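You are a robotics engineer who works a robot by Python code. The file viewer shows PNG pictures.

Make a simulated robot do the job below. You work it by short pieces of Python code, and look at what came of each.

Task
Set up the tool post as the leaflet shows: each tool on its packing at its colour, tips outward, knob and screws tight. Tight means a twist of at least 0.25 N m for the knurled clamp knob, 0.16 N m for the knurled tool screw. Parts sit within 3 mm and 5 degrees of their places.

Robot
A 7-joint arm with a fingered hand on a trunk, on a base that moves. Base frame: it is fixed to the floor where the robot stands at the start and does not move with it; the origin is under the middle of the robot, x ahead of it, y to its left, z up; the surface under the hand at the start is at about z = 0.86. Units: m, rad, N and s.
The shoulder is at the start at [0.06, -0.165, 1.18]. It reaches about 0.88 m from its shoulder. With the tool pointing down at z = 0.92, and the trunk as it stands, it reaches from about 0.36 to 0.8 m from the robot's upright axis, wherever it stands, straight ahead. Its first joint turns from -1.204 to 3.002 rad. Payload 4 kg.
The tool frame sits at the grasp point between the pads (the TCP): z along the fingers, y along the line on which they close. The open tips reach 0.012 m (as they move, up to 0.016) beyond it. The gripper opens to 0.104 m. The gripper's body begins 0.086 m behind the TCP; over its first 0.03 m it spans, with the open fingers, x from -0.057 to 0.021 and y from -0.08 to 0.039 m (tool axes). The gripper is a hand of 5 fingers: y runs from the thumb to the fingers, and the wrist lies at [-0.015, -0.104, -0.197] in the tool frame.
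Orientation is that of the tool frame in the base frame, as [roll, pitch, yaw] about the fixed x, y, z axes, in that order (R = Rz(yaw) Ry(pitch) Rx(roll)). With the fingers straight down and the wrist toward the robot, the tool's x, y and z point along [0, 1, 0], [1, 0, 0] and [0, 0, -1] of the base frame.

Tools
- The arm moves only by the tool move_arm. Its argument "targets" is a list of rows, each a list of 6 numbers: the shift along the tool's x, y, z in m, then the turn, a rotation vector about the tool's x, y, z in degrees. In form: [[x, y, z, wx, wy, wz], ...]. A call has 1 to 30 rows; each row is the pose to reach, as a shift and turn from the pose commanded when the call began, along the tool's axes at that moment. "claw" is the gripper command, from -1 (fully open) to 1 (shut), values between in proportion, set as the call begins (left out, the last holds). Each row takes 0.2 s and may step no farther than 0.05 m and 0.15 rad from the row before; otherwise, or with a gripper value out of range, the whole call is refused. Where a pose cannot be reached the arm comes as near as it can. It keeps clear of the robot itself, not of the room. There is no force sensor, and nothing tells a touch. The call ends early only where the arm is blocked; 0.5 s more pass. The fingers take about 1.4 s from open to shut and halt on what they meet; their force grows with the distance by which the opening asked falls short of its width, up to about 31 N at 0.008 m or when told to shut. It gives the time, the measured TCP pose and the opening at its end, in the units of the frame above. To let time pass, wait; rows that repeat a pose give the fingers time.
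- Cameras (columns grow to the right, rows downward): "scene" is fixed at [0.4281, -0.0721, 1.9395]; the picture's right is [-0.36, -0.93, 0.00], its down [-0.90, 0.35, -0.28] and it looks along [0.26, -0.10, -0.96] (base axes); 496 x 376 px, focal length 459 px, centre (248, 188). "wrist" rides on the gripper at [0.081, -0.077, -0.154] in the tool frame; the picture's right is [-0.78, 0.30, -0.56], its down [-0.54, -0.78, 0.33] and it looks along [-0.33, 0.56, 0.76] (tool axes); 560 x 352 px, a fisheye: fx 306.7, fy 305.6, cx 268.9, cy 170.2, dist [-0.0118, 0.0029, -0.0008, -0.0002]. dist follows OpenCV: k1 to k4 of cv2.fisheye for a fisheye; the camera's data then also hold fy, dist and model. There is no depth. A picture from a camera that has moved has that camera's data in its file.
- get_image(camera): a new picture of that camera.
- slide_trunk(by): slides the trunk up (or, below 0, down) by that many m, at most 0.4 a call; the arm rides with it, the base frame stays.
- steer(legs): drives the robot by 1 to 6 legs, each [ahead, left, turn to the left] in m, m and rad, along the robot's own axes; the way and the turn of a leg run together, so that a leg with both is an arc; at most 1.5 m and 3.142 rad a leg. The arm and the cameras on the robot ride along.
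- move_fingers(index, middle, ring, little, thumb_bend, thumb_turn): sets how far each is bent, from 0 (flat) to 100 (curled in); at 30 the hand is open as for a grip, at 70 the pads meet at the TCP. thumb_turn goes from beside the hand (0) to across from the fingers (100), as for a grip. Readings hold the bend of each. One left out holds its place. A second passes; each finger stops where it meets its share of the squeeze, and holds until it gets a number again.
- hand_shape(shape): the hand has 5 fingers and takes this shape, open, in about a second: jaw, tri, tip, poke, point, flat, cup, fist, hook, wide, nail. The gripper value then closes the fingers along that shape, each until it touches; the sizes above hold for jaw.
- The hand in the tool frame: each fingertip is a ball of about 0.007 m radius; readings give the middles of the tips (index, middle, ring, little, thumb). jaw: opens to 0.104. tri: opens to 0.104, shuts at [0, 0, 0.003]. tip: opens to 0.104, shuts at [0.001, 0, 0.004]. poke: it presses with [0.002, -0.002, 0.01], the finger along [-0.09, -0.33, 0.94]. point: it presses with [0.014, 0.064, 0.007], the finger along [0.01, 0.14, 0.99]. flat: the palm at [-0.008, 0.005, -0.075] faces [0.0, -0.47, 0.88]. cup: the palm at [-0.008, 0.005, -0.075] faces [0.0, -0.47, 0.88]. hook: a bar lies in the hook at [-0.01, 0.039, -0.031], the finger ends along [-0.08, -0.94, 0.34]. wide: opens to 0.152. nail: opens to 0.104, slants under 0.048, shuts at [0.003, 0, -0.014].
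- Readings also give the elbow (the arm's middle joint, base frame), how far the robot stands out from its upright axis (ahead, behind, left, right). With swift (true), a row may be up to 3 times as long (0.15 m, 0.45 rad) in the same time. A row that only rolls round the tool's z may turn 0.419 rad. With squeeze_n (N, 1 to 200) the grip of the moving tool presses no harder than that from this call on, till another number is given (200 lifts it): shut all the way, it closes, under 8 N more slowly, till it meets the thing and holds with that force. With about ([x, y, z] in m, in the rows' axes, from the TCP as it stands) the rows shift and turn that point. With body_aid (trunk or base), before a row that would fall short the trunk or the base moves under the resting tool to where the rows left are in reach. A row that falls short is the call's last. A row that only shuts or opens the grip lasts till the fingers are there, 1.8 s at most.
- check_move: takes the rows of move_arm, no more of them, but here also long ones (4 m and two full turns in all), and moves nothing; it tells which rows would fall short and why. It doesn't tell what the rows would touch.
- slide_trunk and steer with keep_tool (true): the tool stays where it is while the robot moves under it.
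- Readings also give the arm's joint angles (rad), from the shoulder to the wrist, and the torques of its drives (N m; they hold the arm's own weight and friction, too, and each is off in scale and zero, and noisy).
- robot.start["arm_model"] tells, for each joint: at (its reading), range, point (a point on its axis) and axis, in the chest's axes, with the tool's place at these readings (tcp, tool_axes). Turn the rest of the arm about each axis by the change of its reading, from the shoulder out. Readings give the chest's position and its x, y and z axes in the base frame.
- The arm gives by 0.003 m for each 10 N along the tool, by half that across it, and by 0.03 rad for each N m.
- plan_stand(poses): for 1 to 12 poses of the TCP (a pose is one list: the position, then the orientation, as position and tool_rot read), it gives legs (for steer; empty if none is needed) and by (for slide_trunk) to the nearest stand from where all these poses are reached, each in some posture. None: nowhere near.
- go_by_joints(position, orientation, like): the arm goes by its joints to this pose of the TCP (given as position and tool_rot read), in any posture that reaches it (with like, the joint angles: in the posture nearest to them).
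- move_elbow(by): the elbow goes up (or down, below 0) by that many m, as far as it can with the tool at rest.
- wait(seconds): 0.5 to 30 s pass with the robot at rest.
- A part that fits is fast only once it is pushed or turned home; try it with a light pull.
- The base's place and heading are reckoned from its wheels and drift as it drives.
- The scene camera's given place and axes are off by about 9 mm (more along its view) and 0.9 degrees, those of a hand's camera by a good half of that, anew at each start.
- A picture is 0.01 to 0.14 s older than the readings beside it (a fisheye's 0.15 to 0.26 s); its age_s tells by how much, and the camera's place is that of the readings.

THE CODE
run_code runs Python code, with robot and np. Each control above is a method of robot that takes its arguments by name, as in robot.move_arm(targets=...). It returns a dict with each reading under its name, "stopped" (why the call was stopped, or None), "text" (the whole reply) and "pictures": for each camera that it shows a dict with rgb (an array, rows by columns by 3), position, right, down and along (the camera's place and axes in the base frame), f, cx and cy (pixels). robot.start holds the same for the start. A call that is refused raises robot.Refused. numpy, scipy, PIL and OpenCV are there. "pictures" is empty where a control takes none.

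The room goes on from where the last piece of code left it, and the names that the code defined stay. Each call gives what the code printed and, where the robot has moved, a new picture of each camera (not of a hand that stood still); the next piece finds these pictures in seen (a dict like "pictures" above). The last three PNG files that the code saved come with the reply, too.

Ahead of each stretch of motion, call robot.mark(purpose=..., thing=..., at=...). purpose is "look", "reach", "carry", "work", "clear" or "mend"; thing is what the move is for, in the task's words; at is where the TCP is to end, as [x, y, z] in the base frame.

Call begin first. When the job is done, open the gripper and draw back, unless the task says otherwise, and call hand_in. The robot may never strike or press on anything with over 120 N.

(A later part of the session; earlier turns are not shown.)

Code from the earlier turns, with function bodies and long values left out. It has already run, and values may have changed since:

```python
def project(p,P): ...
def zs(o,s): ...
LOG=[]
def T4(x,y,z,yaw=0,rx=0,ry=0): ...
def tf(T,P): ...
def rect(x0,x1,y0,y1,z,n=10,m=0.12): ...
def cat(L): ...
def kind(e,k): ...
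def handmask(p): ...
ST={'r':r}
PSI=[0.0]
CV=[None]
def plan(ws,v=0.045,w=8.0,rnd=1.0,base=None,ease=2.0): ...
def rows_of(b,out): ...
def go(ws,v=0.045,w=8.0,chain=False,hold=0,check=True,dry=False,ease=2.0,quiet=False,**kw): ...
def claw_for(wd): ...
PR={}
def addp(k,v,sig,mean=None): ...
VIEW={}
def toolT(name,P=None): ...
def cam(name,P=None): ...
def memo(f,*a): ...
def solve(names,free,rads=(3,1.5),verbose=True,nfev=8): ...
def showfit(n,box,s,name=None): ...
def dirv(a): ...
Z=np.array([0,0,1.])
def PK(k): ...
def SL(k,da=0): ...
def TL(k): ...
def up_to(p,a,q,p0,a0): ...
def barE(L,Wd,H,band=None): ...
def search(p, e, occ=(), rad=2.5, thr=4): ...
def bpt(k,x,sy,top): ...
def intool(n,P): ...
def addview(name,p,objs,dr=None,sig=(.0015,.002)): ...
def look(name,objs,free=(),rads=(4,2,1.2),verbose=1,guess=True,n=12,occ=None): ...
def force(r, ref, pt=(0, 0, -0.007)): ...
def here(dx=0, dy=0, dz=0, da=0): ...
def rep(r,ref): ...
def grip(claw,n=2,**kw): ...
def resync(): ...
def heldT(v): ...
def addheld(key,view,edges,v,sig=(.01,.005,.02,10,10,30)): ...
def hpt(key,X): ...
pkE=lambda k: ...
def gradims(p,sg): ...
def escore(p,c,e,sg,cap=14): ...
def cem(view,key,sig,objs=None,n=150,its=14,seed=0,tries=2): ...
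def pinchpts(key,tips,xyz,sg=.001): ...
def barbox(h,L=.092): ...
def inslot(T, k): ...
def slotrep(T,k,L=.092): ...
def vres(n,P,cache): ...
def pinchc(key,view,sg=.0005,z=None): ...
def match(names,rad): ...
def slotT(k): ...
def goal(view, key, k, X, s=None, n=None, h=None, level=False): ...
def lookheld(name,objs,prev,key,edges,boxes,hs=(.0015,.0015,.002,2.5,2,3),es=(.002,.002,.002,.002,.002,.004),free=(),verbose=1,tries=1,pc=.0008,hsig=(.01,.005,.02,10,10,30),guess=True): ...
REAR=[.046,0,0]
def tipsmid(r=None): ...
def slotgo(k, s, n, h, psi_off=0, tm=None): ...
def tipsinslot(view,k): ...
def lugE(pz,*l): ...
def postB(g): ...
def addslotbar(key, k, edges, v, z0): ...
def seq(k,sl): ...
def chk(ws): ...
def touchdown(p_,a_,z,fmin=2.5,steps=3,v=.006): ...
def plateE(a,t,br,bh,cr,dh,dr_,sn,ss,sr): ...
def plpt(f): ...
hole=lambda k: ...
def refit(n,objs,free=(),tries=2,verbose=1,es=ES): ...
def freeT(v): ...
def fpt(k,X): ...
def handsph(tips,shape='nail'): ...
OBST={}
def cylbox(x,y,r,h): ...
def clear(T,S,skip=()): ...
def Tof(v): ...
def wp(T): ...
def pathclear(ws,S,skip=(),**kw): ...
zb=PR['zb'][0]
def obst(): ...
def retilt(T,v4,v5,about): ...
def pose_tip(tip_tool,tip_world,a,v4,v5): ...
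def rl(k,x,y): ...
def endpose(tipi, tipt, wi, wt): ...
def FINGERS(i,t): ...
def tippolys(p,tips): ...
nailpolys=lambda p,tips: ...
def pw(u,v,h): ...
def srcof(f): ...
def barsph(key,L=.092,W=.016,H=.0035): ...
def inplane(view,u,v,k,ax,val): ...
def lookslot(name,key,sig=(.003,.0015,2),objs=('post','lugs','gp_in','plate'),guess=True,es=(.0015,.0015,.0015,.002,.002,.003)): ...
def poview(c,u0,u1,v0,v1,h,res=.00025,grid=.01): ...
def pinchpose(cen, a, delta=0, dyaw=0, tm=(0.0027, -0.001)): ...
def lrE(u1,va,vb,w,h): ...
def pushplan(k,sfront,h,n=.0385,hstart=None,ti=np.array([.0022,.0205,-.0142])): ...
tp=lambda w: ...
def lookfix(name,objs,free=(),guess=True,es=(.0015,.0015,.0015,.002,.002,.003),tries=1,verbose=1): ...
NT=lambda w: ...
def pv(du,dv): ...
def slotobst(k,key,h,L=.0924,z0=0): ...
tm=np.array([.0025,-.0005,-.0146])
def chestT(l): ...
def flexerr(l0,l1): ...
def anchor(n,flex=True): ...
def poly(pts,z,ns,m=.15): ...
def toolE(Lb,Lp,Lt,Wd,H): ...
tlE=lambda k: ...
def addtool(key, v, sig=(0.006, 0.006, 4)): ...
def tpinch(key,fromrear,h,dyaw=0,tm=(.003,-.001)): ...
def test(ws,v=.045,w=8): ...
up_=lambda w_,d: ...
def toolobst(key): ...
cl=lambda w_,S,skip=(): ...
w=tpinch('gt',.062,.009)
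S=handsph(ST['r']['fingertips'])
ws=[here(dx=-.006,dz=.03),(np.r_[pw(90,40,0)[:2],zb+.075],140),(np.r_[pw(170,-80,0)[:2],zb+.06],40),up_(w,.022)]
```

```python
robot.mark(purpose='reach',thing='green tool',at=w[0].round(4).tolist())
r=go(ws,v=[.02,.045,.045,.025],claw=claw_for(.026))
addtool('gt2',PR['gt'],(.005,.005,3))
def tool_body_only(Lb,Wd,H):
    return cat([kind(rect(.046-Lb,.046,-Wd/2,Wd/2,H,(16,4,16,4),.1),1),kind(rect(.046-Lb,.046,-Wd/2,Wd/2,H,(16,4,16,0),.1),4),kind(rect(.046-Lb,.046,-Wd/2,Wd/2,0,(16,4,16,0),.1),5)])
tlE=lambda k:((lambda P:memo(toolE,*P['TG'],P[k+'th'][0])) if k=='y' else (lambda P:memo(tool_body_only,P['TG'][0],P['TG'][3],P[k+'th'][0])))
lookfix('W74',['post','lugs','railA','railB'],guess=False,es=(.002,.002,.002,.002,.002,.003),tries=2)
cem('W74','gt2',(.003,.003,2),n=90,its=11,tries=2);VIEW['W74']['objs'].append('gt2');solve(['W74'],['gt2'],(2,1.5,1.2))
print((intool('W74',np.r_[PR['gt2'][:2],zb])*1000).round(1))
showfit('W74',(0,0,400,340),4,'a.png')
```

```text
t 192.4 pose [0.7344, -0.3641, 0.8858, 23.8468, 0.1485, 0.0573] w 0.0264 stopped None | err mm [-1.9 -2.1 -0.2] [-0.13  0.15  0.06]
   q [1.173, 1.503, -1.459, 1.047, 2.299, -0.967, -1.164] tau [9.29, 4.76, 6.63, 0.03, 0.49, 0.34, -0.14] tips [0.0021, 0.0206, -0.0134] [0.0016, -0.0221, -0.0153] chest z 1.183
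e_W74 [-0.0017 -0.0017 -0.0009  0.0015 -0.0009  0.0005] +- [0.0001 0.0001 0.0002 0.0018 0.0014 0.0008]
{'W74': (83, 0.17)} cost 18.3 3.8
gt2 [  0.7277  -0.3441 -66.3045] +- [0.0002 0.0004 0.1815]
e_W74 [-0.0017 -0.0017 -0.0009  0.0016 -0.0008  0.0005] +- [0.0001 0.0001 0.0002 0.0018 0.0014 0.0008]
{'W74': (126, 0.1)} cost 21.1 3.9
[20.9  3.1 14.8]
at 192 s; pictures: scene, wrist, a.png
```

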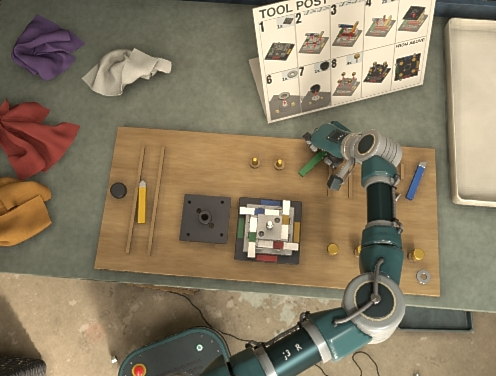

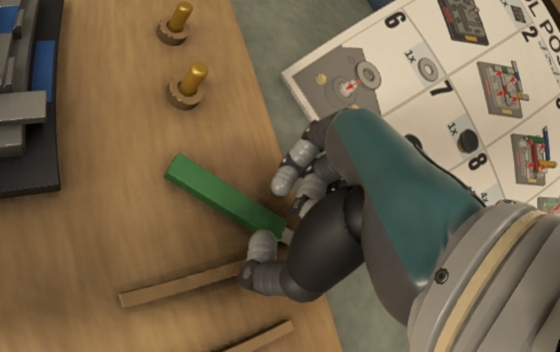

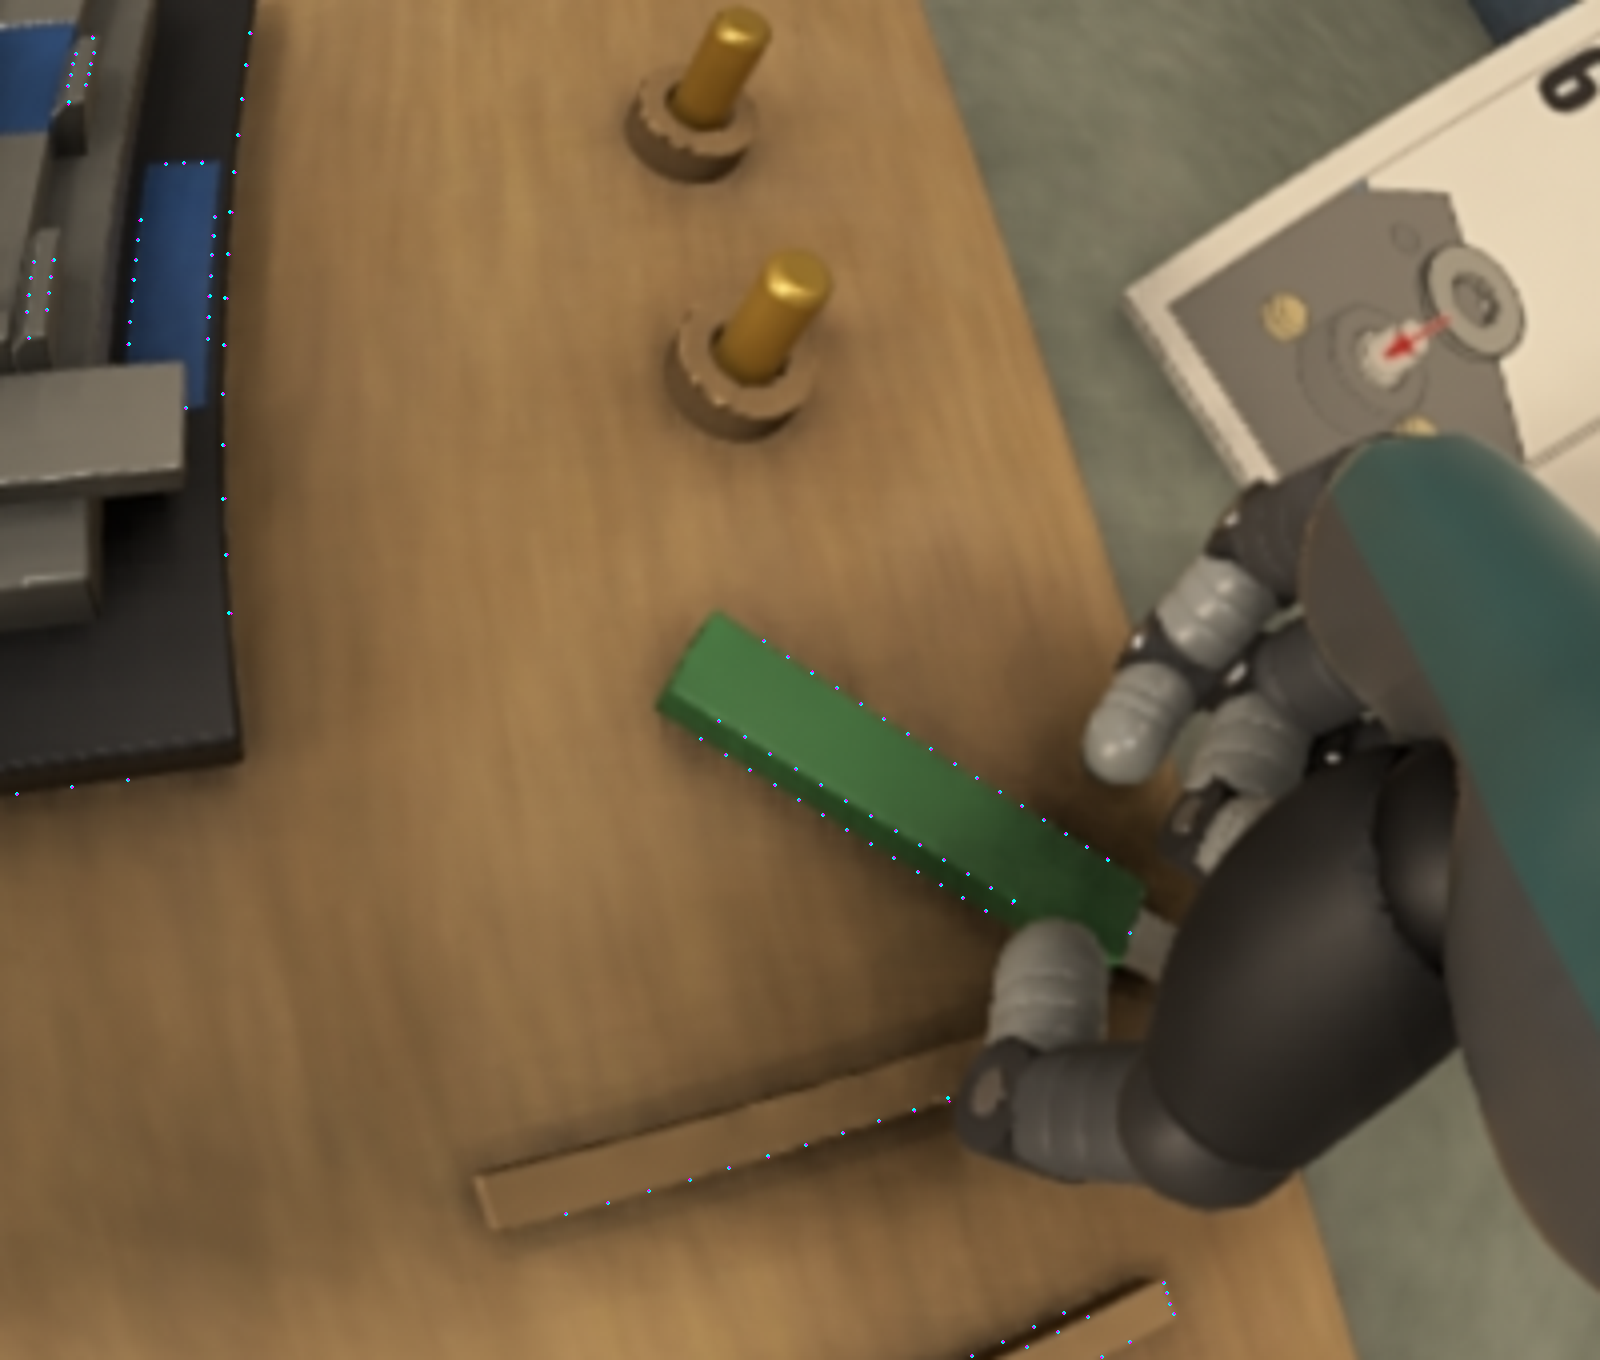

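```python
def tpt(key,X): return lambda P,n:tf(T4(*P[key][:2],P['zb'][0],P[key][2]+180),X)
z=zs((0,0),4);H=PR['gth'][0]
VIEW['W74']['pts']=[(tpt('gt2',[.046,-.008,H]),z(717,612),.6),(tpt('gt2',[.046,.008,H]),z(668,690),.6),(tpt('gt2',[.046-.0876,-.008,H]),z(1144,886),.6)]
solve(['W74'],['gt2'],(1.5,1.2))
print((intool('W74',np.r_[PR['gt2'][:2],zb])*1000).round(1),flexerr(LOG[-2],LOG[-1]))
anchor('W74')
w=tpinch('gt2',.061,.009,tm=(.003,-.0028))
ref=ST['r']
r=go([up_(w,.011),w],v=[.008,.005],ease=1.3,quiet=True);rep(r,ref)
lookfix('W75',['post','lugs','railA','railB','gt2'])
print((intool('W75',np.r_[PR['gt2'][:2],zb])*1000).round(1))
showfit('W75',(150,120,330,310),5,'a.png')
```

```text
gt2 [  0.7276  -0.344  -66.3293] +- [0.0002 0.0002 0.1667]
e_W74 [-0.0017 -0.0017 -0.0009  0.0017 -0.0008  0.0005] +- [0.0001 0.0001 0.0002 0.0018 0.0014 0.0008]
{'W74': (132, 0.1)} cost 22.7 3.9
[21.   3.1 14.8] [-0.0006 -0.0006 -0.0003]
z 0.8701 cmd 0.864 F [ 0.2 -1.7  8.2] tips [0.0021, 0.0206, -0.0134] [0.0019, -0.0213, -0.016] w 0.0266
e_W75 [ 0.0002  0.0005 -0.     -0.0002  0.003  -0.0014] +- [0.0001 0.0001 0.0001 0.0018 0.0014 0.0009]
{'W75': (99, 0.2)} cost 23.3 2.9
[18.2  0.2 -1.5]
at 194 s; pictures: scene, wrist, a.png
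```

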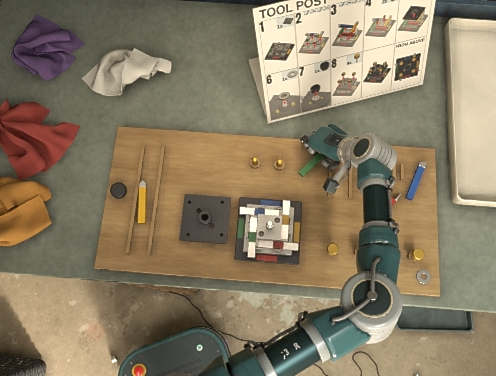

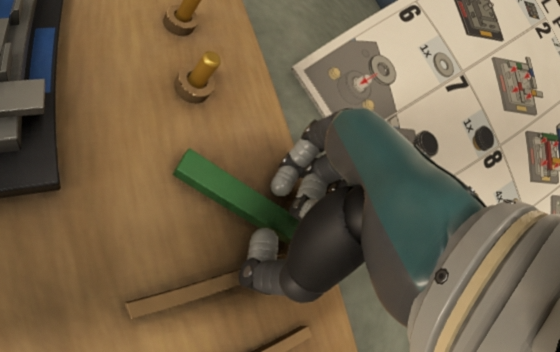

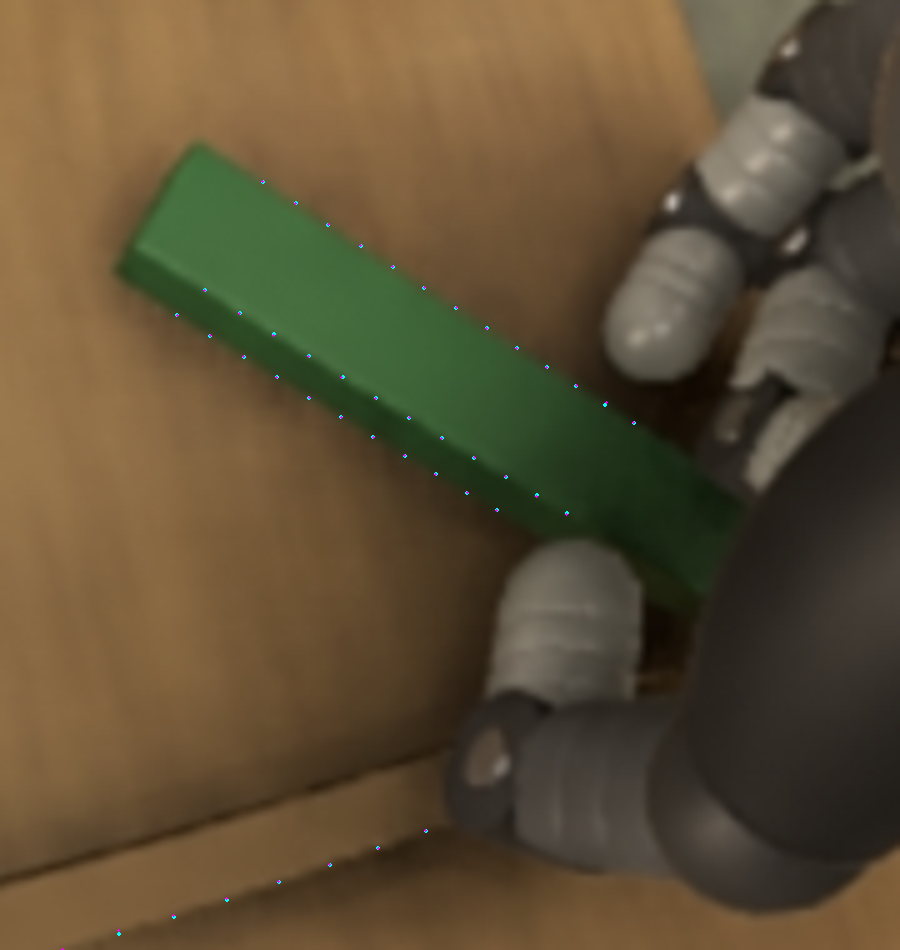

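```python
c0=CV[0].copy()
r=go([(c0[:3]+pv(1,4),c0[3]),(c0[:3]+pv(1,14),c0[3])],v=.003,ease=0,hold=1,check=False,quiet=True,claw=1,squeeze_n=8);rep(r,ref)
addtool('gt3',np.r_[PR['gt2'][:2]+pv(5,9)[:2],PR['gt2'][2]],(.008,.008,5))
lookfix('W76',['post','lugs','railA','railB'])
cem('W76','gt3',(.004,.004,3),n=90,its=11,tries=2);VIEW['W76']['objs'].append('gt3');solve(['W76'],['gt3'],(2,1.5,1.2))
print((intool('W76',np.r_[PR['gt3'][:2],zb])*1000).round(1))
showfit('W76',(150,120,330,310),5,'a.png')
```

```text
z 0.8652 cmd 0.864 F [-1.6 -1.1  8.1] tips [0.0046, 0.0101, -0.0131] [0.0031, -0.016, -0.0158] w 0.0099
e_W76 [-0.0002 -0.0001 -0.0007  0.0004 -0.0002  0.0003] +- [0.0002 0.0001 0.0003 0.0018 0.0018 0.0013]
{'W76': (54, 0.1)} cost 6.0 0.3
gt3 [  0.7379  -0.3372 -67.3524] +- [0.0031 0.0074 0.3713]
e_W76 [-0.0002 -0.0001 -0.0007  0.0004 -0.0002  0.0004] +- [0.0002 0.0001 0.0003 0.0018 0.0018 0.0013]
{'W76': (78, 0.1)} cost 7.4 0.4
[11.5 -1.4 -5.5]
at 196 s; pictures: scene, wrist, a.png
```

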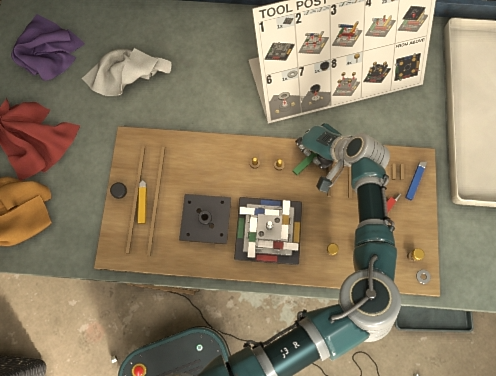

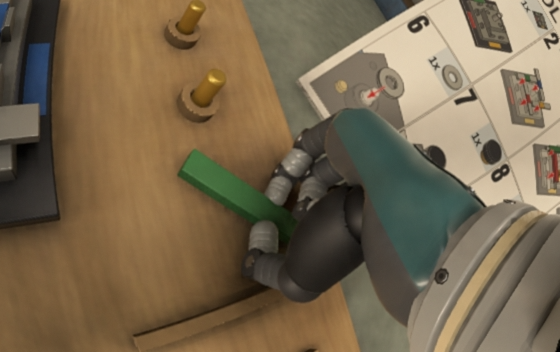

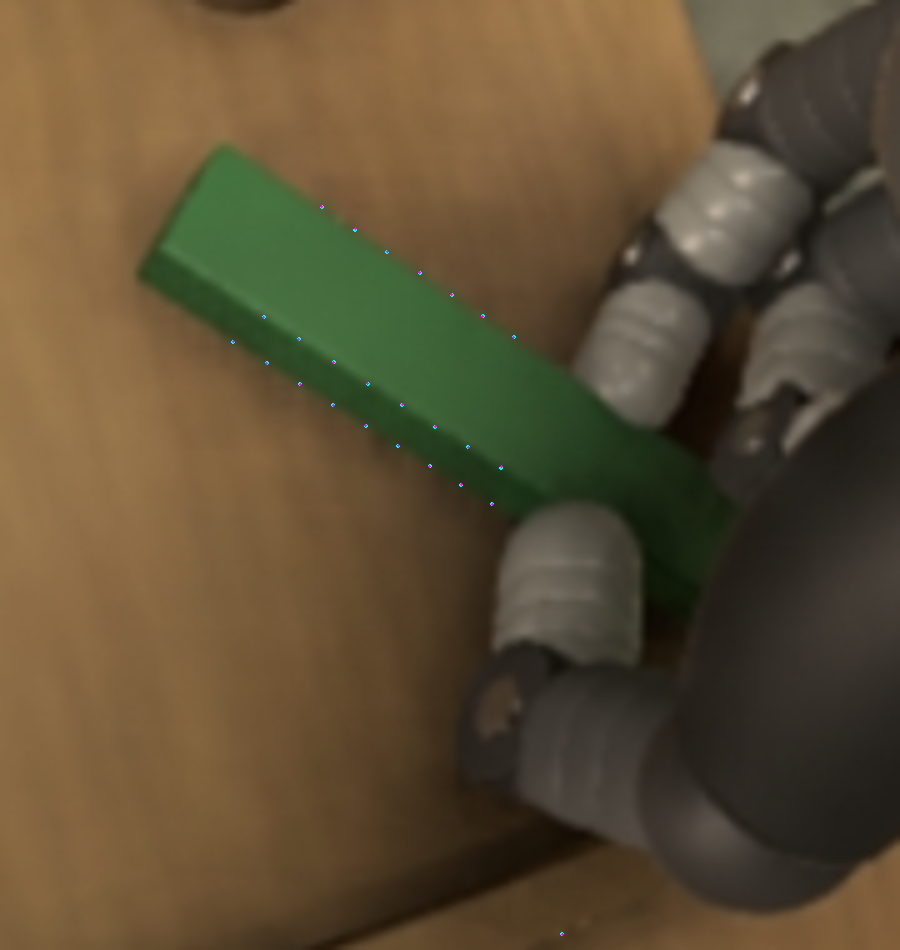

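```python
z=zs((150,120),5)
VIEW['W76']['pts']=[(tpt('gt3',[.046,-.008,H]),z(222,143),.6),(tpt('gt3',[.046,.008,H]),z(160,250),.6)]
solve(['W76'],['gt3'],(1.5,1.2));print((intool('W76',np.r_[PR['gt3'][:2],zb])*1000).round(1))
c0=CV[0].copy();c0[2]+=.0018
r=go([(c0[:3]+.009*dirv(c0[3]),c0[3])],v=.005,ease=0,check=False,quiet=True);rep(r,ref)
r=go([here(dx=-.0055,dy=.001)],v=.003,ease=0,check=False,quiet=True,claw=claw_for(.021),squeeze_n=200);rep(r,ref)
addtool('gt4',np.r_[PR['gt3'][:2]+.009*dirv(c0[3])[:2],PR['gt3'][2]],(.008,.008,5))
def toolends(k):
    H=PR[k+'th'][0];return kind(rect(.046-PR['TG'][0],.046,-.008,.008,H,(0,5,0,0),.15),0)
_tb=tool_body_only
def tool_body_only2(Lb,Wd,H): return cat([_tb(Lb,Wd,H),kind(rect(.046-Lb,.046,-Wd/2,Wd/2,H,(0,4,0,0),.2),0)])
tlE=lambda k:((lambda P:memo(toolE,*P['TG'],P[k+'th'][0])) if k=='y' else (lambda P:memo(tool_body_only2,P['TG'][0],P['TG'][3],P[k+'th'][0])))
for v in('W74','W75','W76'): VIEW[v]['M']={k:m for k,m in VIEW[v]['M'].items() if k[:2]!='gt'}
lookfix('W77',['post','lugs','railA','railB'])
cem('W77','gt4',(.003,.003,3),n=90,its=11,tries=2);VIEW['W77']['objs'].append('gt4');solve(['W77'],['gt4'],(2,1.5,1.2))
print((intool('W77',np.r_[PR['gt4'][:2],zb])*1000).round(1))
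showfit('W77',(150,120,330,330),5,'a.png')
```

```text
gt3 [  0.7361  -0.3327 -67.1993] +- [0.0003 0.0003 0.281 ]
e_W76 [-0.0002 -0.0001 -0.0007  0.0004 -0.0002  0.0004] +- [0.0002 0.0001 0.0003 0.0018 0.0018 0.0013]
{'W76': (85, 0.1)} cost 8.1 0.8
[16.4 -1.2 -5.5]
z 0.8655 cmd 0.8658 F [-3.  -0.2  5.8] tips [0.0046, 0.0101, -0.0131] [0.0031, -0.016, -0.0158] w 0.0098
z 0.8645 cmd 0.8658 F [-0.6  0.8  2.7] tips [0.0033, 0.0143, -0.0139] [0.0031, -0.0202, -0.0158] w 0.0227
e_W77 [-0.0001 -0.0014 -0.0009 -0.0001 -0.001   0.    ] +- [0.0002 0.0001 0.0003 0.002  0.0019 0.0015]
{'W77': (36, 0.37)} cost 20.1 1.4
gt4 [  0.7494  -0.3301 -66.9602] +- [0.0003 0.0002 0.2447]
e_W77 [-0.0001 -0.0014 -0.0009  0.     -0.0008  0.0002] +- [0.0002 0.0001 0.0003 0.0019 0.0019 0.0015]
{'W77': (73, 0.2)} cost 24.1 1.8
[19.3 -1.4 -6.1]
at 198 s; pictures: scene, wrist, a.png
```

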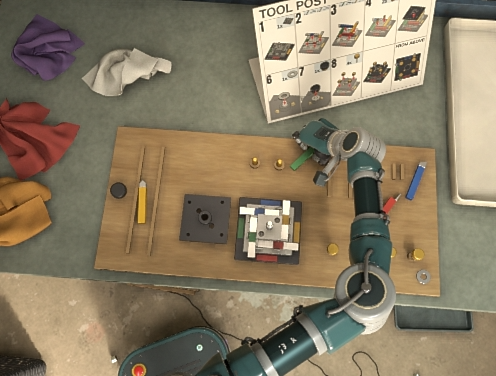

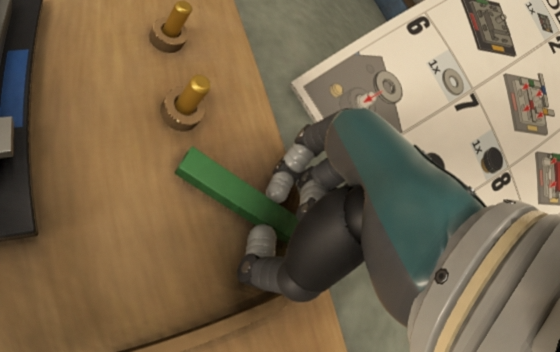

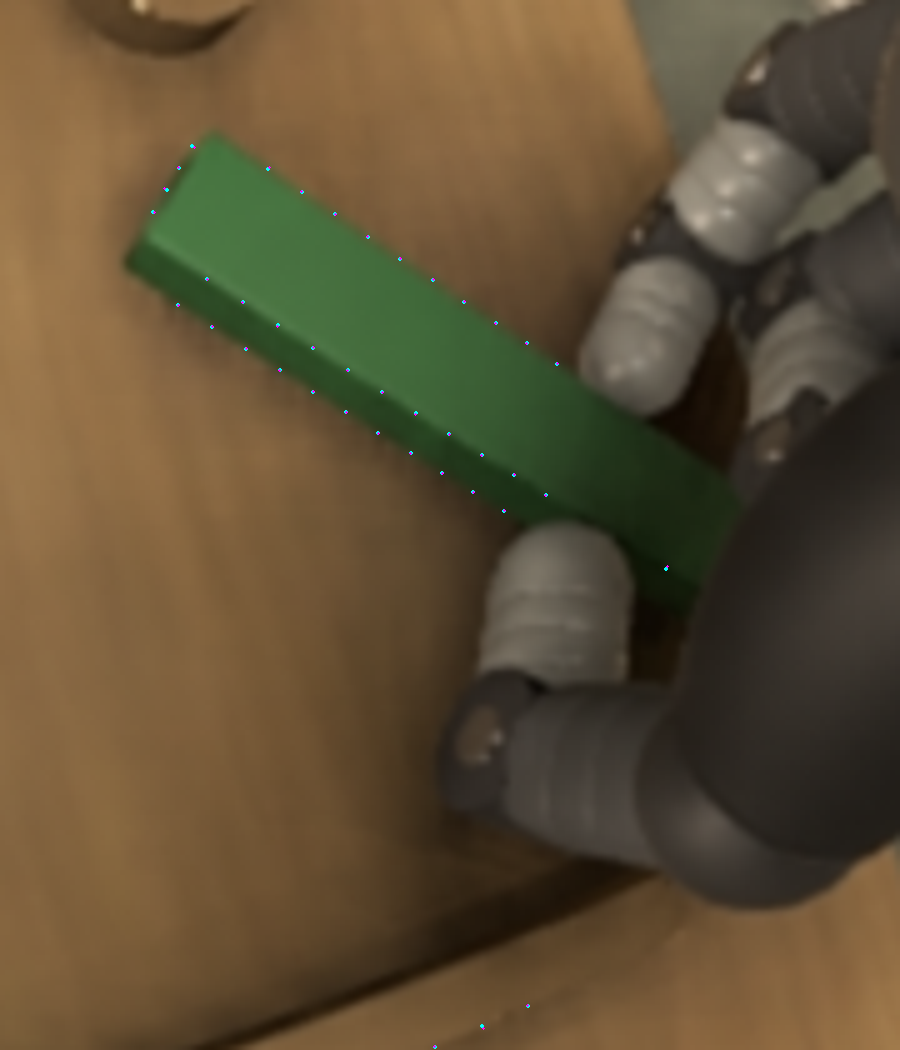

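```python
r=go([here(dz=.0005)],v=.004,ease=0,hold=2,check=False,quiet=True,claw=1,squeeze_n=18);rep(r,ref)
robot.mark(purpose='carry',thing='green tool',at=slotgo('g',.039,.037,.02,tm=tm)[0].round(4).tolist())
r=go([here(dz=.036)],v=.009,ease=1.0,quiet=True);rep(r,ref)
lookheld('W78',['post','lugs','railA','railB'],[.0185,-.001,-.004,0,0,-7],'h78',tlE('g'),[(-.042,.046,-.008,.008,0,.0093)],hs=(.0015,.0015,.002,3,3,7),es=(.002,.002,.002,.002,.002,.002),tries=3,guess=True)
T=toolT('W78')@heldT(PR['h78']);print('rear over board',(tf(T,REAR)[2]-zb)*1000)
showfit('W78',(130,110,330,310),5,'a.png')
```

```text
z 0.8645 cmd 0.8663 F [1.1 0.3 1.7] tips [0.003, 0.0119, -0.0146] [0.0032, -0.0149, -0.0155] w 0.0111
z 0.9005 cmd 0.9023 F [-1.1 -0.1 -0.8] tips [0.0038, 0.011, -0.0127] [0.0032, -0.0149, -0.0155] w 0.0094
h78 [ 0.0203 -0.0008 -0.0057  3.2891 -0.0947 -5.9915] +- [0.0003 0.0005 0.001  1.0344 0.8279 1.9576]
e_W78 [-0.0006 -0.0015  0.0005 -0.0003  0.0004 -0.0005] +- [0.0001 0.0001 0.0003 0.0019 0.0016 0.0009]
{'W78': (96, 0.1)} cost 17.8 1.6
rear over board 31.712095749267142
at 201 s; pictures: scene, wrist, a.png
```

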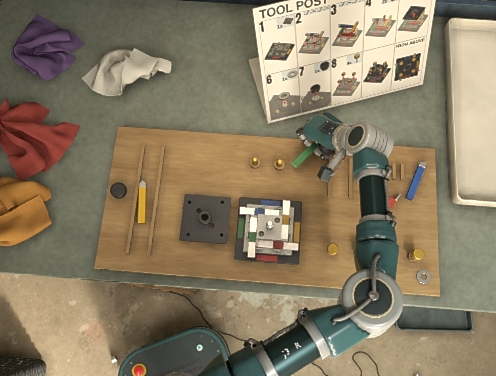

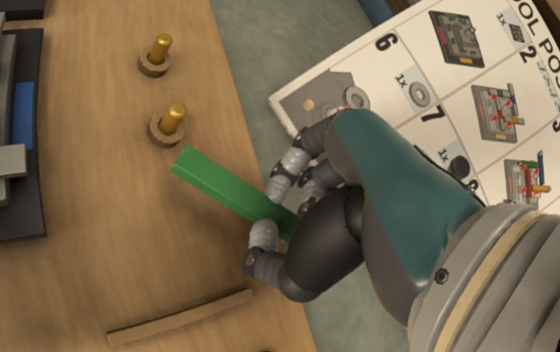

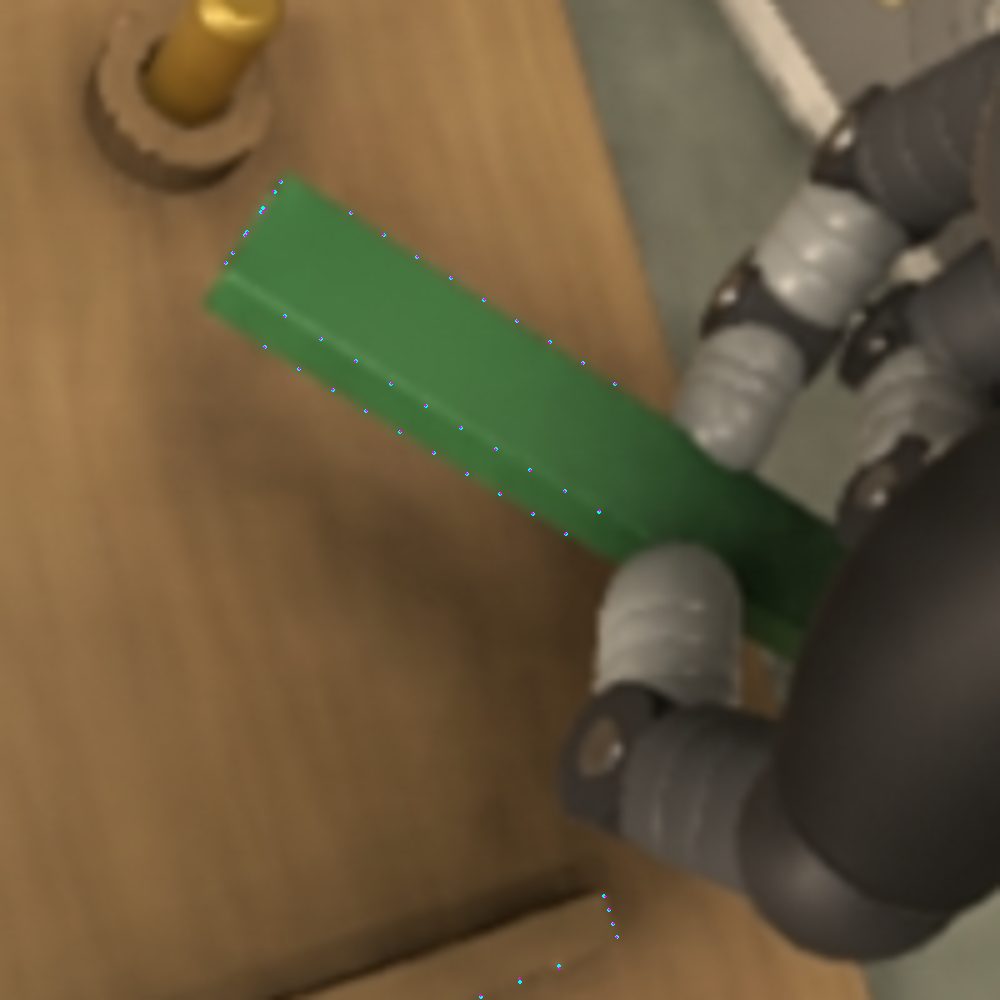

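```python
def toolsph(key,k):
    Hh=heldT(PR[key]);H=PR[k+'th'][0];P=[[x,y,z_] for x in np.linspace(-.06,.046,15) for y in(-.008,.008) for z_ in(0,H)]
    return np.c_[tf(Hh,P),np.zeros(len(P))]
OBST.pop('gt')
S=np.r_[handsph(ST['r']['fingertips']),toolsph('h78','g')]
anchor('W78');PSI[0]=CV[0][3]
g1=goal('W78','h78','g',REAR,s=-.018,n=.042,h=.021);a1=g1[1]-360*(g1[1]>0);g1=(g1[0],a1,0,0)
hz=g1[0][2];print(g1,CV[0])
ws=[(np.r_[pw(185,-65,0)[:2],hz-.002],10,0,0),(np.r_[pw(100,45,0)[:2],hz+.015],-45,0,0),(np.r_[pw(5,72,0)[:2],hz+.012],-100,0,0),(np.r_[pw(-40,52,0)[:2],hz+.005],a1,0,0),g1]
pathclear(ws,S);test(ws,v=.035)
cl(g1,S)
```

```text
(array([ 0.5809, -0.1209,  0.9155]), np.float64(-112.00306536939202), 0, 0) [ 0.7547 -0.3493  0.9006 23.6814  0.2466  0.1322]
{'post': (np.float64(5.7), 0.99, 141), 'pin2': (np.float64(6.3), 0.03, 141), 'gp': (np.float64(11.7), 0.99, 141), 'bp': (np.float64(17.5), 0.97, 141)}
20 every row is in reach
fingertips at the last pose, as now bent (base frame): [[0.583, -0.132, 0.929], [0.576, -0.115, 0.975], [0.562, -0.106, 0.981], [0.551, -0.1, 0.986], [0.592, -0.107, 0.931]]
[(5.7, 'post', 141), (11.7, 'gp', 141), (17.6, 'bp', 141)]
at 201 s; pictures: scene, wrist
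```

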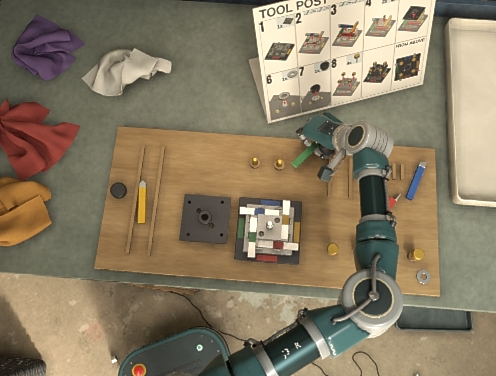

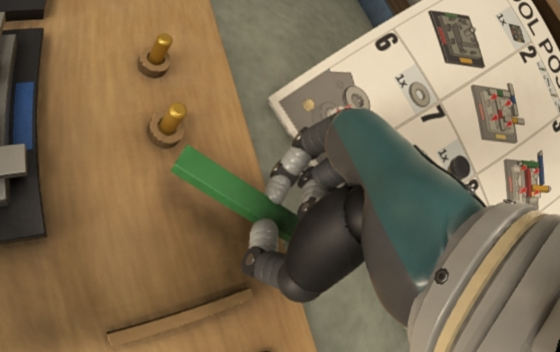

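```python
ws=[(CV[0][:3]+Z*.016,CV[0][3]-1,0,0),(np.r_[pw(180,-60,0)[:2],hz+.012],8,0,0),(np.r_[pw(100,45,0)[:2],hz+.018],-45,0,0),(np.r_[pw(5,72,0)[:2],hz+.014],-100,0,0),(np.r_[pw(-40,52,0)[:2],hz+.006],a1,0,0),g1]
pathclear(ws,S)
r=go(ws,v=[.015,.035,.035,.035,.025,.012],w=8.3)
TB=lambda k:[(-.042,.046,-.008,.008,0,PR[k+'th'][0])]
lookheld('W79',['post','lugs','rp_in','yp_in','bp_in'],'h78','h79',tlE('g'),TB('g'),hs=(.001,.001,.001,2,2,3),es=(.002,.002,.002,.002,.002,.003),guess=False,hsig=(.002,.001,.002,3,3,4),tries=2)
T=toolT('W79')@heldT(PR['h79']);slotrep(T,'g');print(tipsinslot('W79','g'))
showfit('W79',(90,50,350,290),5,'a.png')
```

```text
{'post': (np.float64(5.7), 0.99, 141), 'gp': (np.float64(11.7), 0.99, 141), 'pin2': (np.float64(12.8), 0.0, 141), 'bp': (np.float64(17.6), 0.98, 141)}
t 205.9 pose [0.583, -0.1197, 0.9168, -111.8866, 0.2058, 0.2292] w 0.0092 stopped None | err mm [2.1 1.2 1.3] [0.12 0.21 0.23]
   q [1.417, 1.456, -1.674, 2.358, 1.189, -2.025, 2.841] tau [8.07, 0.62, 5.49, 3.21, -0.22, -0.97, -0.14] tips [0.0038, 0.011, -0.0127] [0.0032, -0.0149, -0.0155] chest z 1.1847
h79 [ 0.0206 -0.0014 -0.0054  2.0988  1.9943 -5.3515] +- [0.0003 0.0005 0.0008 0.8646 0.8108 1.643 ]
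e_W79 [ 0.0006  0.0019 -0.0006 -0.0006  0.0014  0.0007] +- [0.0001 0.0001 0.0002 0.0012 0.0013 0.0008]
{'W79': (335, 0.2)} cost 105.0 3.7
rear s,n,h [-19.4  47.1  22.7] front [72.2 45.3 30.9] yaw,pitch,roll [1.1 5.1 2. ]
[[42.5 32.8 34. ]
 [44.6 58.7 36.8]]
at 206 s; pictures: scene, wrist, a.png
```

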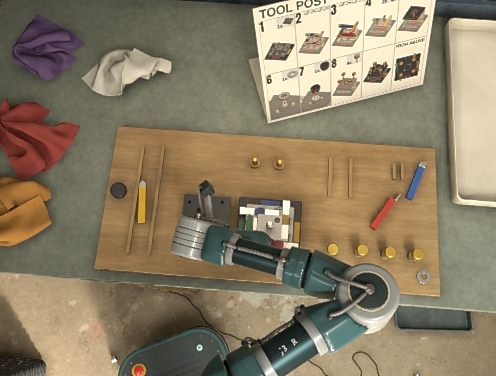

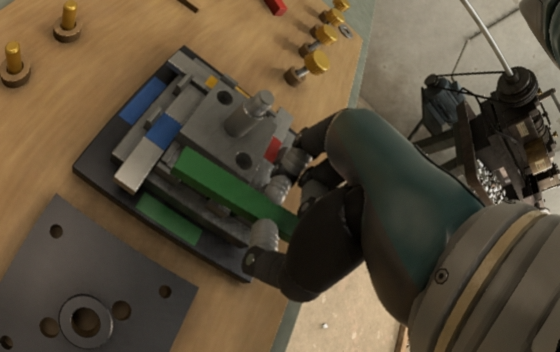

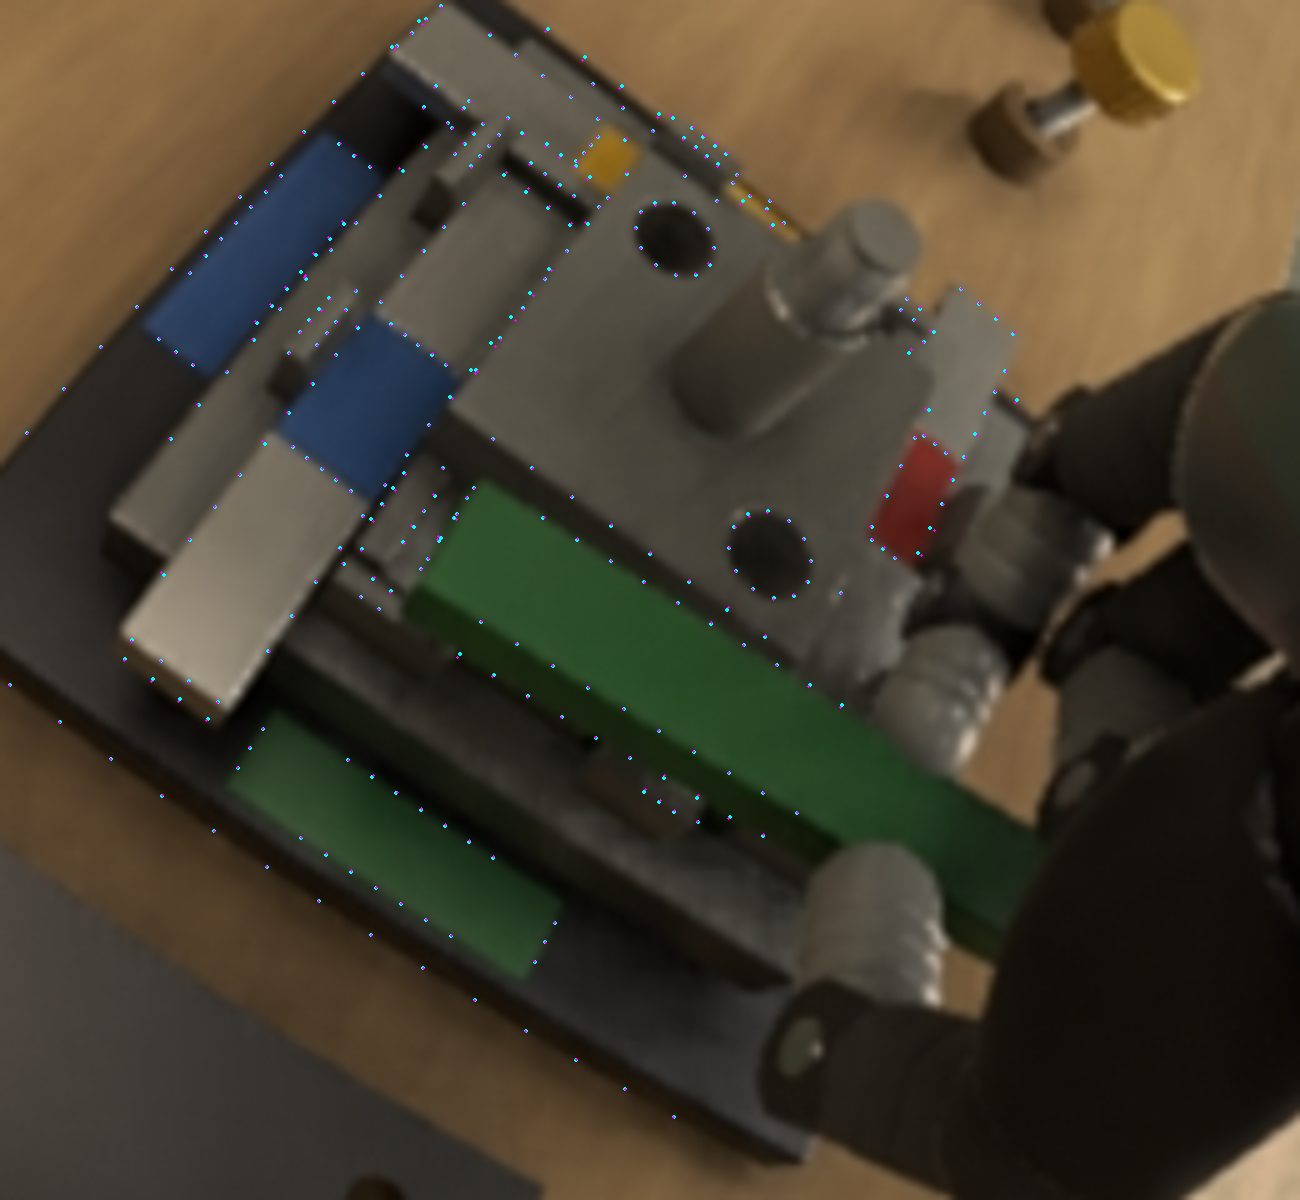

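```python
print(flexerr(LOG[-2],LOG[-1]))
anchor('W79')
g=goal('W79','h79','g',REAR,s=-.0195,n=.0378,h=.0145);g=(g[0],g[1],0,0)
r=go([(g[0]+Z*.005,)+g[1:],g],v=.006,w=4,ease=1.2)
F3=['post','lugs','rp_in','yp_in','bp_in']
lookheld('W80',F3,'h79','h80',tlE('g'),TB('g'),hs=None,es=(.0015,.0015,.0015,.002,.002,.003),guess=True,hsig=(.001,.001,.001,2,2,2))
T=toolT('W80')@heldT(PR['h80']);slotrep(T,'g');print(tipsinslot('W80','g'))
showfit('W80',(130,90,350,290),5,'a.png')
```

```text
[-0.0001  0.0006  0.0005]
t 207.0 pose [0.5783, -0.1253, 0.9092, -112.9759, 0.2631, -0.1146] w 0.0092 stopped None | err mm [-1.8  0.1  0.5] [ 0.19  0.26 -0.11]
   q [1.395, 1.47, -1.686, 2.347, 1.169, -1.998, 2.841] tau [7.76, 0.95, 5.37, 2.76, -0.26, -0.91, -0.16] tips [0.0038, 0.011, -0.0127] [0.0032, -0.0149, -0.0155] chest z 1.1847
h80 [ 0.0204 -0.0015 -0.0051  2.0554  2.4238 -4.8557] +- [0.0002 0.0004 0.0007 0.7492 0.7815 1.3572]
e_W80 [-0.0006  0.0002 -0.0004 -0.0021  0.0004  0.0016] +- [0.0001 0.0001 0.0002 0.0011 0.0012 0.0008]
{'W80': (332, 0.19)} cost 98.5 2.3
rear s,n,h [-18.3  38.7  13.5] front [73.4 38.4 21.3] yaw,pitch,roll [0.2 4.9 2.5]
[[43.7 25.5 25. ]
 [45.3 51.3 27.8]]
at 207 s; pictures: scene, wrist, a.png
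```

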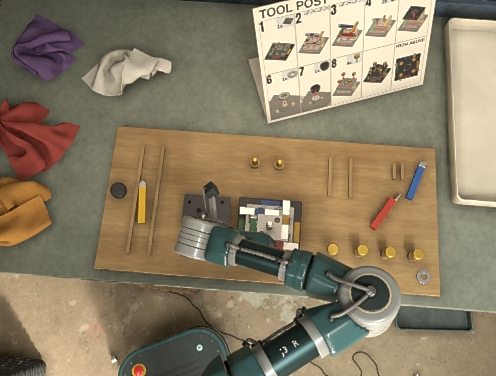

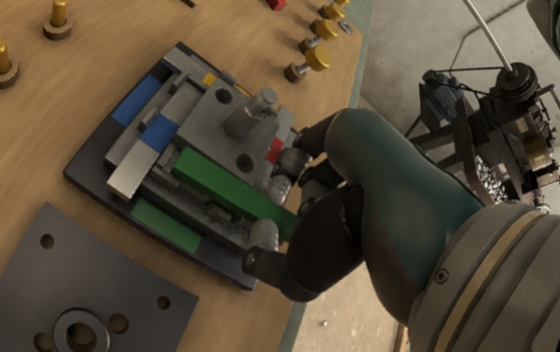

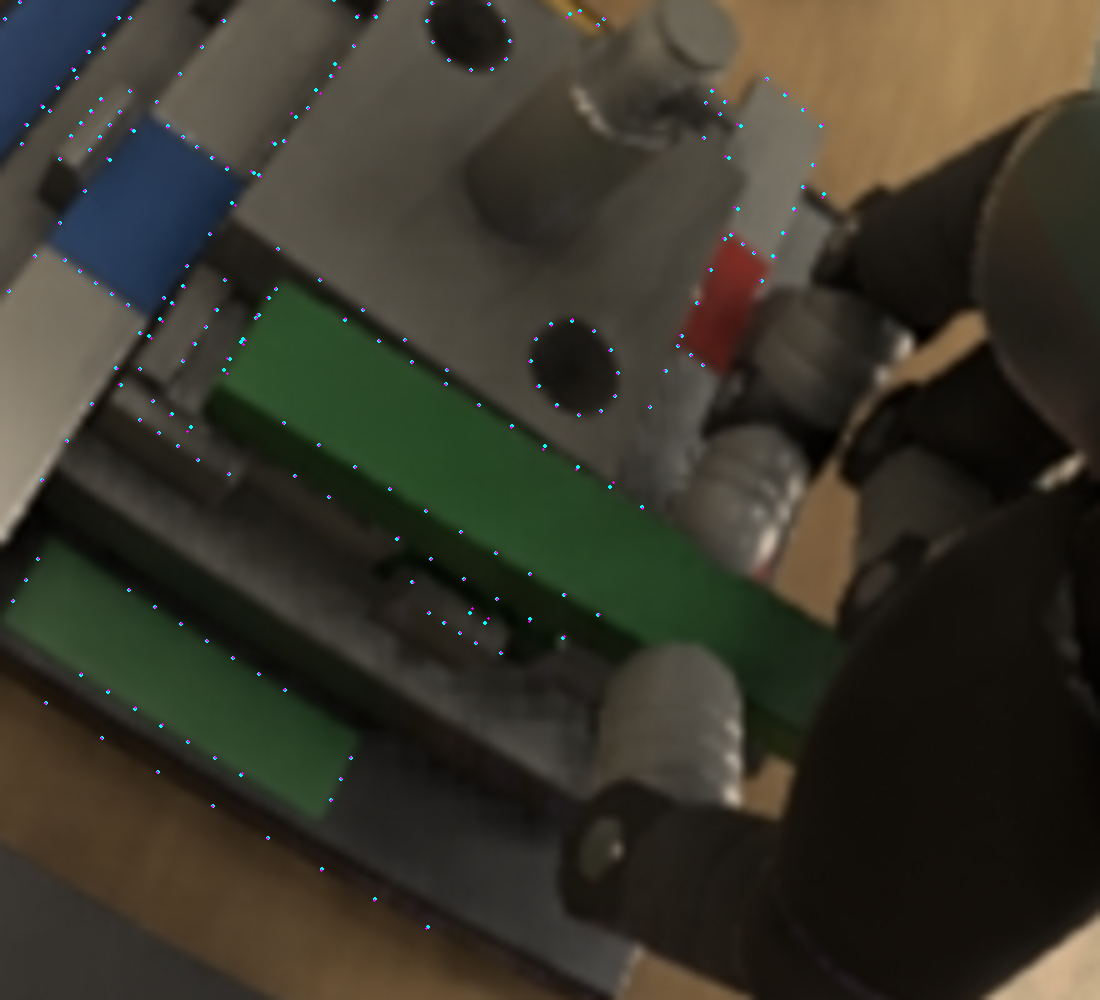

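```python
ref=ST['r']
r=go([here(dx=.001,dy=.0017,dz=-.0005),here(dx=.002,dy=.0017,dz=-.004),here(dx=.0038,dy=.0017,dz=-.0055)],v=.003,ease=1.0,quiet=True);rep(r,ref)
lookheld('W81',F3,'h80','h81',tlE('g'),TB('g'),hs=None,es=(.0015,.0015,.0015,.002,.002,.003),guess=True,hsig=(.001,.001,.001,2,2,2))
T=toolT('W81')@heldT(PR['h81']);slotrep(T,'g');print(tipsinslot('W81','g'))
showfit('W81',(130,90,350,290),5,'a.png')
```

```text
z 0.9044 cmd 0.9032 F [0.3 3.  1.7] tips [0.0038, 0.011, -0.0127] [0.0024, -0.0151, -0.0131] w 0.0092
h81 [ 0.0203 -0.0019 -0.0051  1.0956  1.155  -4.7139] +- [0.0002 0.0004 0.0007 0.695  0.7876 1.3304]
e_W81 [-0.0001 -0.0003 -0.0008 -0.0015 -0.0004 -0.0001] +- [0.0001 0.0001 0.0002 0.0011 0.0013 0.0008]
{'W81': (328, 0.2)} cost 97.3 1.8
rear s,n,h [-21.1  37.6   9.2] front [70.6 36.5 17. ] yaw,pitch,roll [0.7 4.8 0.7]
[[40.8 23.7 20.8]
 [43.  49.7 21. ]]
at 208 s; pictures: scene, wrist, a.png
```

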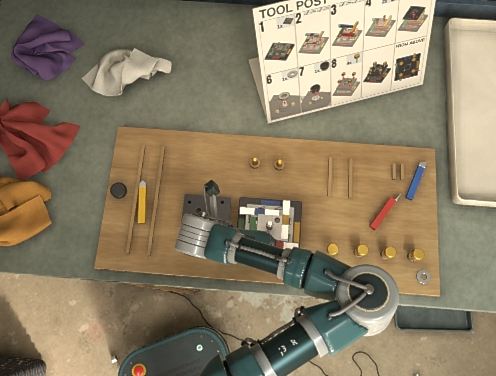

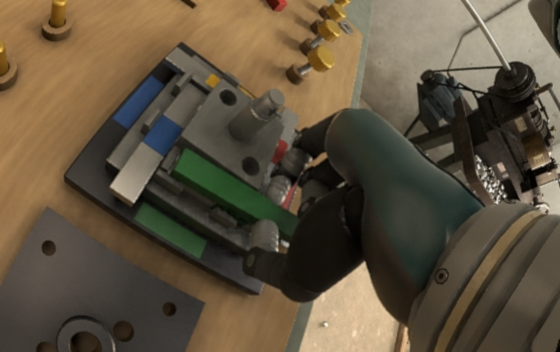

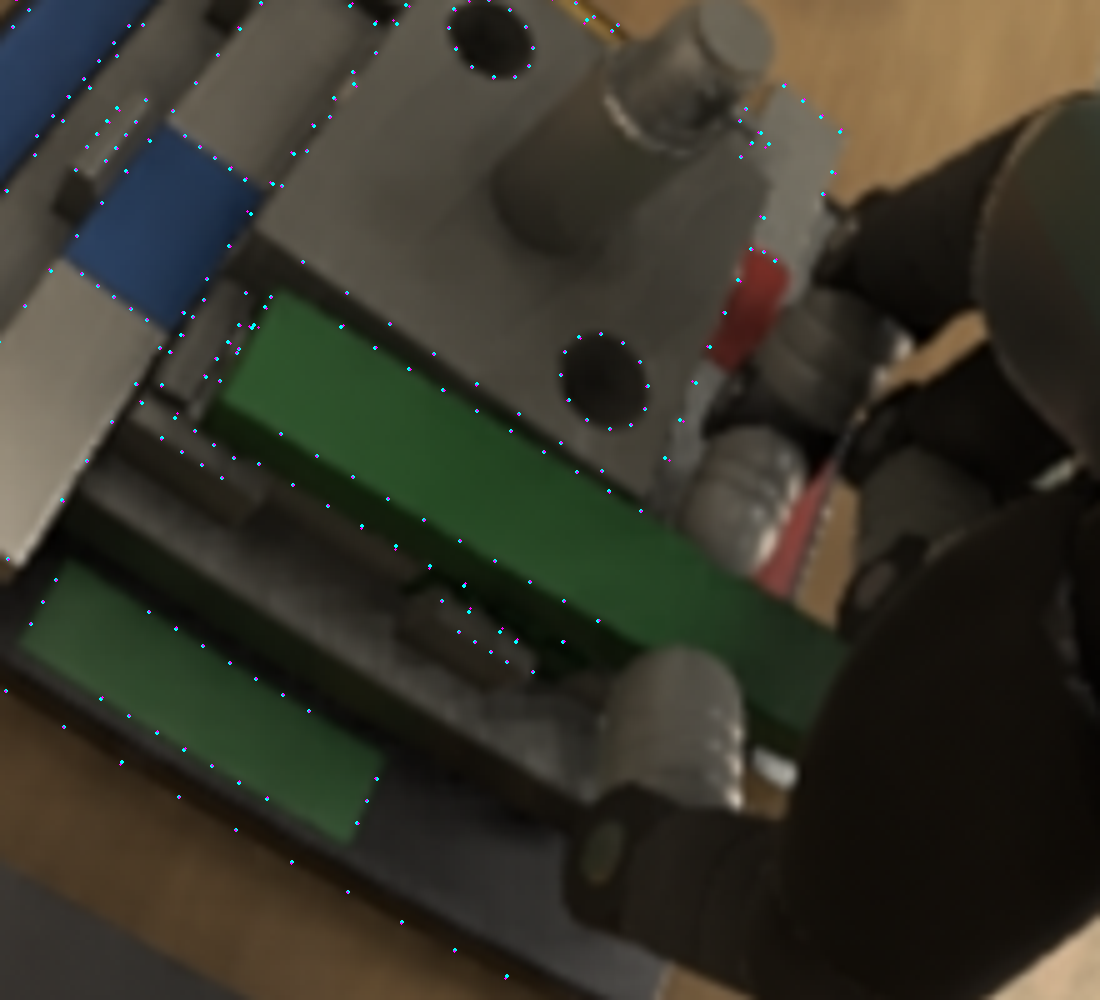

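```python
r=go([here(dx=.0015,dy=-.0003,dz=-.001)],v=.003,ease=0,check=False,quiet=True);rep(r,ref)
r=grip(claw_for(.026),2,squeeze_n=200)
addslotbar('gt_in','g',tlE('g'),[.024,.037,0],lambda P:.0092)
lookslot('W82','gt_in',objs=F3,sig=(.002,.0015,2));print(tipsinslot('W82','g'))
showfit('W82',(130,90,350,290),5,'a.png')
```

```text
z 0.9039 cmd 0.9022 F [-5.5  6.   9.5] tips [0.0038, 0.011, -0.0127] [0.0024, -0.0151, -0.0131] w 0.0093
t 210.4 pose [0.5855, -0.1304, 0.9009, -113.3763, 0.1485, 0.2865] w 0.0272 stopped None | err mm [ 1.1 -1.6 -1.3] [-0.21  0.15  0.29]
   q [1.379, 1.463, -1.691, 2.314, 1.145, -1.974, 2.834] tau [8.68, 0.72, 5.29, 2.95, -0.15, -0.89, -0.14] tips [0.0019, 0.0201, -0.0141] [0.003, -0.0213, -0.0149] chest z 1.1865
gt_in [0.0237 0.0359 1.7309] +- [0.0002 0.0001 0.2366]
e_W82 [-0.0011 -0.0012 -0.0014 -0.0019  0.0013  0.0016] +- [0.0001 0.0001 0.0002 0.001  0.0013 0.0008]
{'W82': (313, 0.19)} cost 80.2 4.2
[[37.9 13.6 17.8]
 [38.1 55.  18.7]]
at 210 s; pictures: scene, wrist, a.png
```

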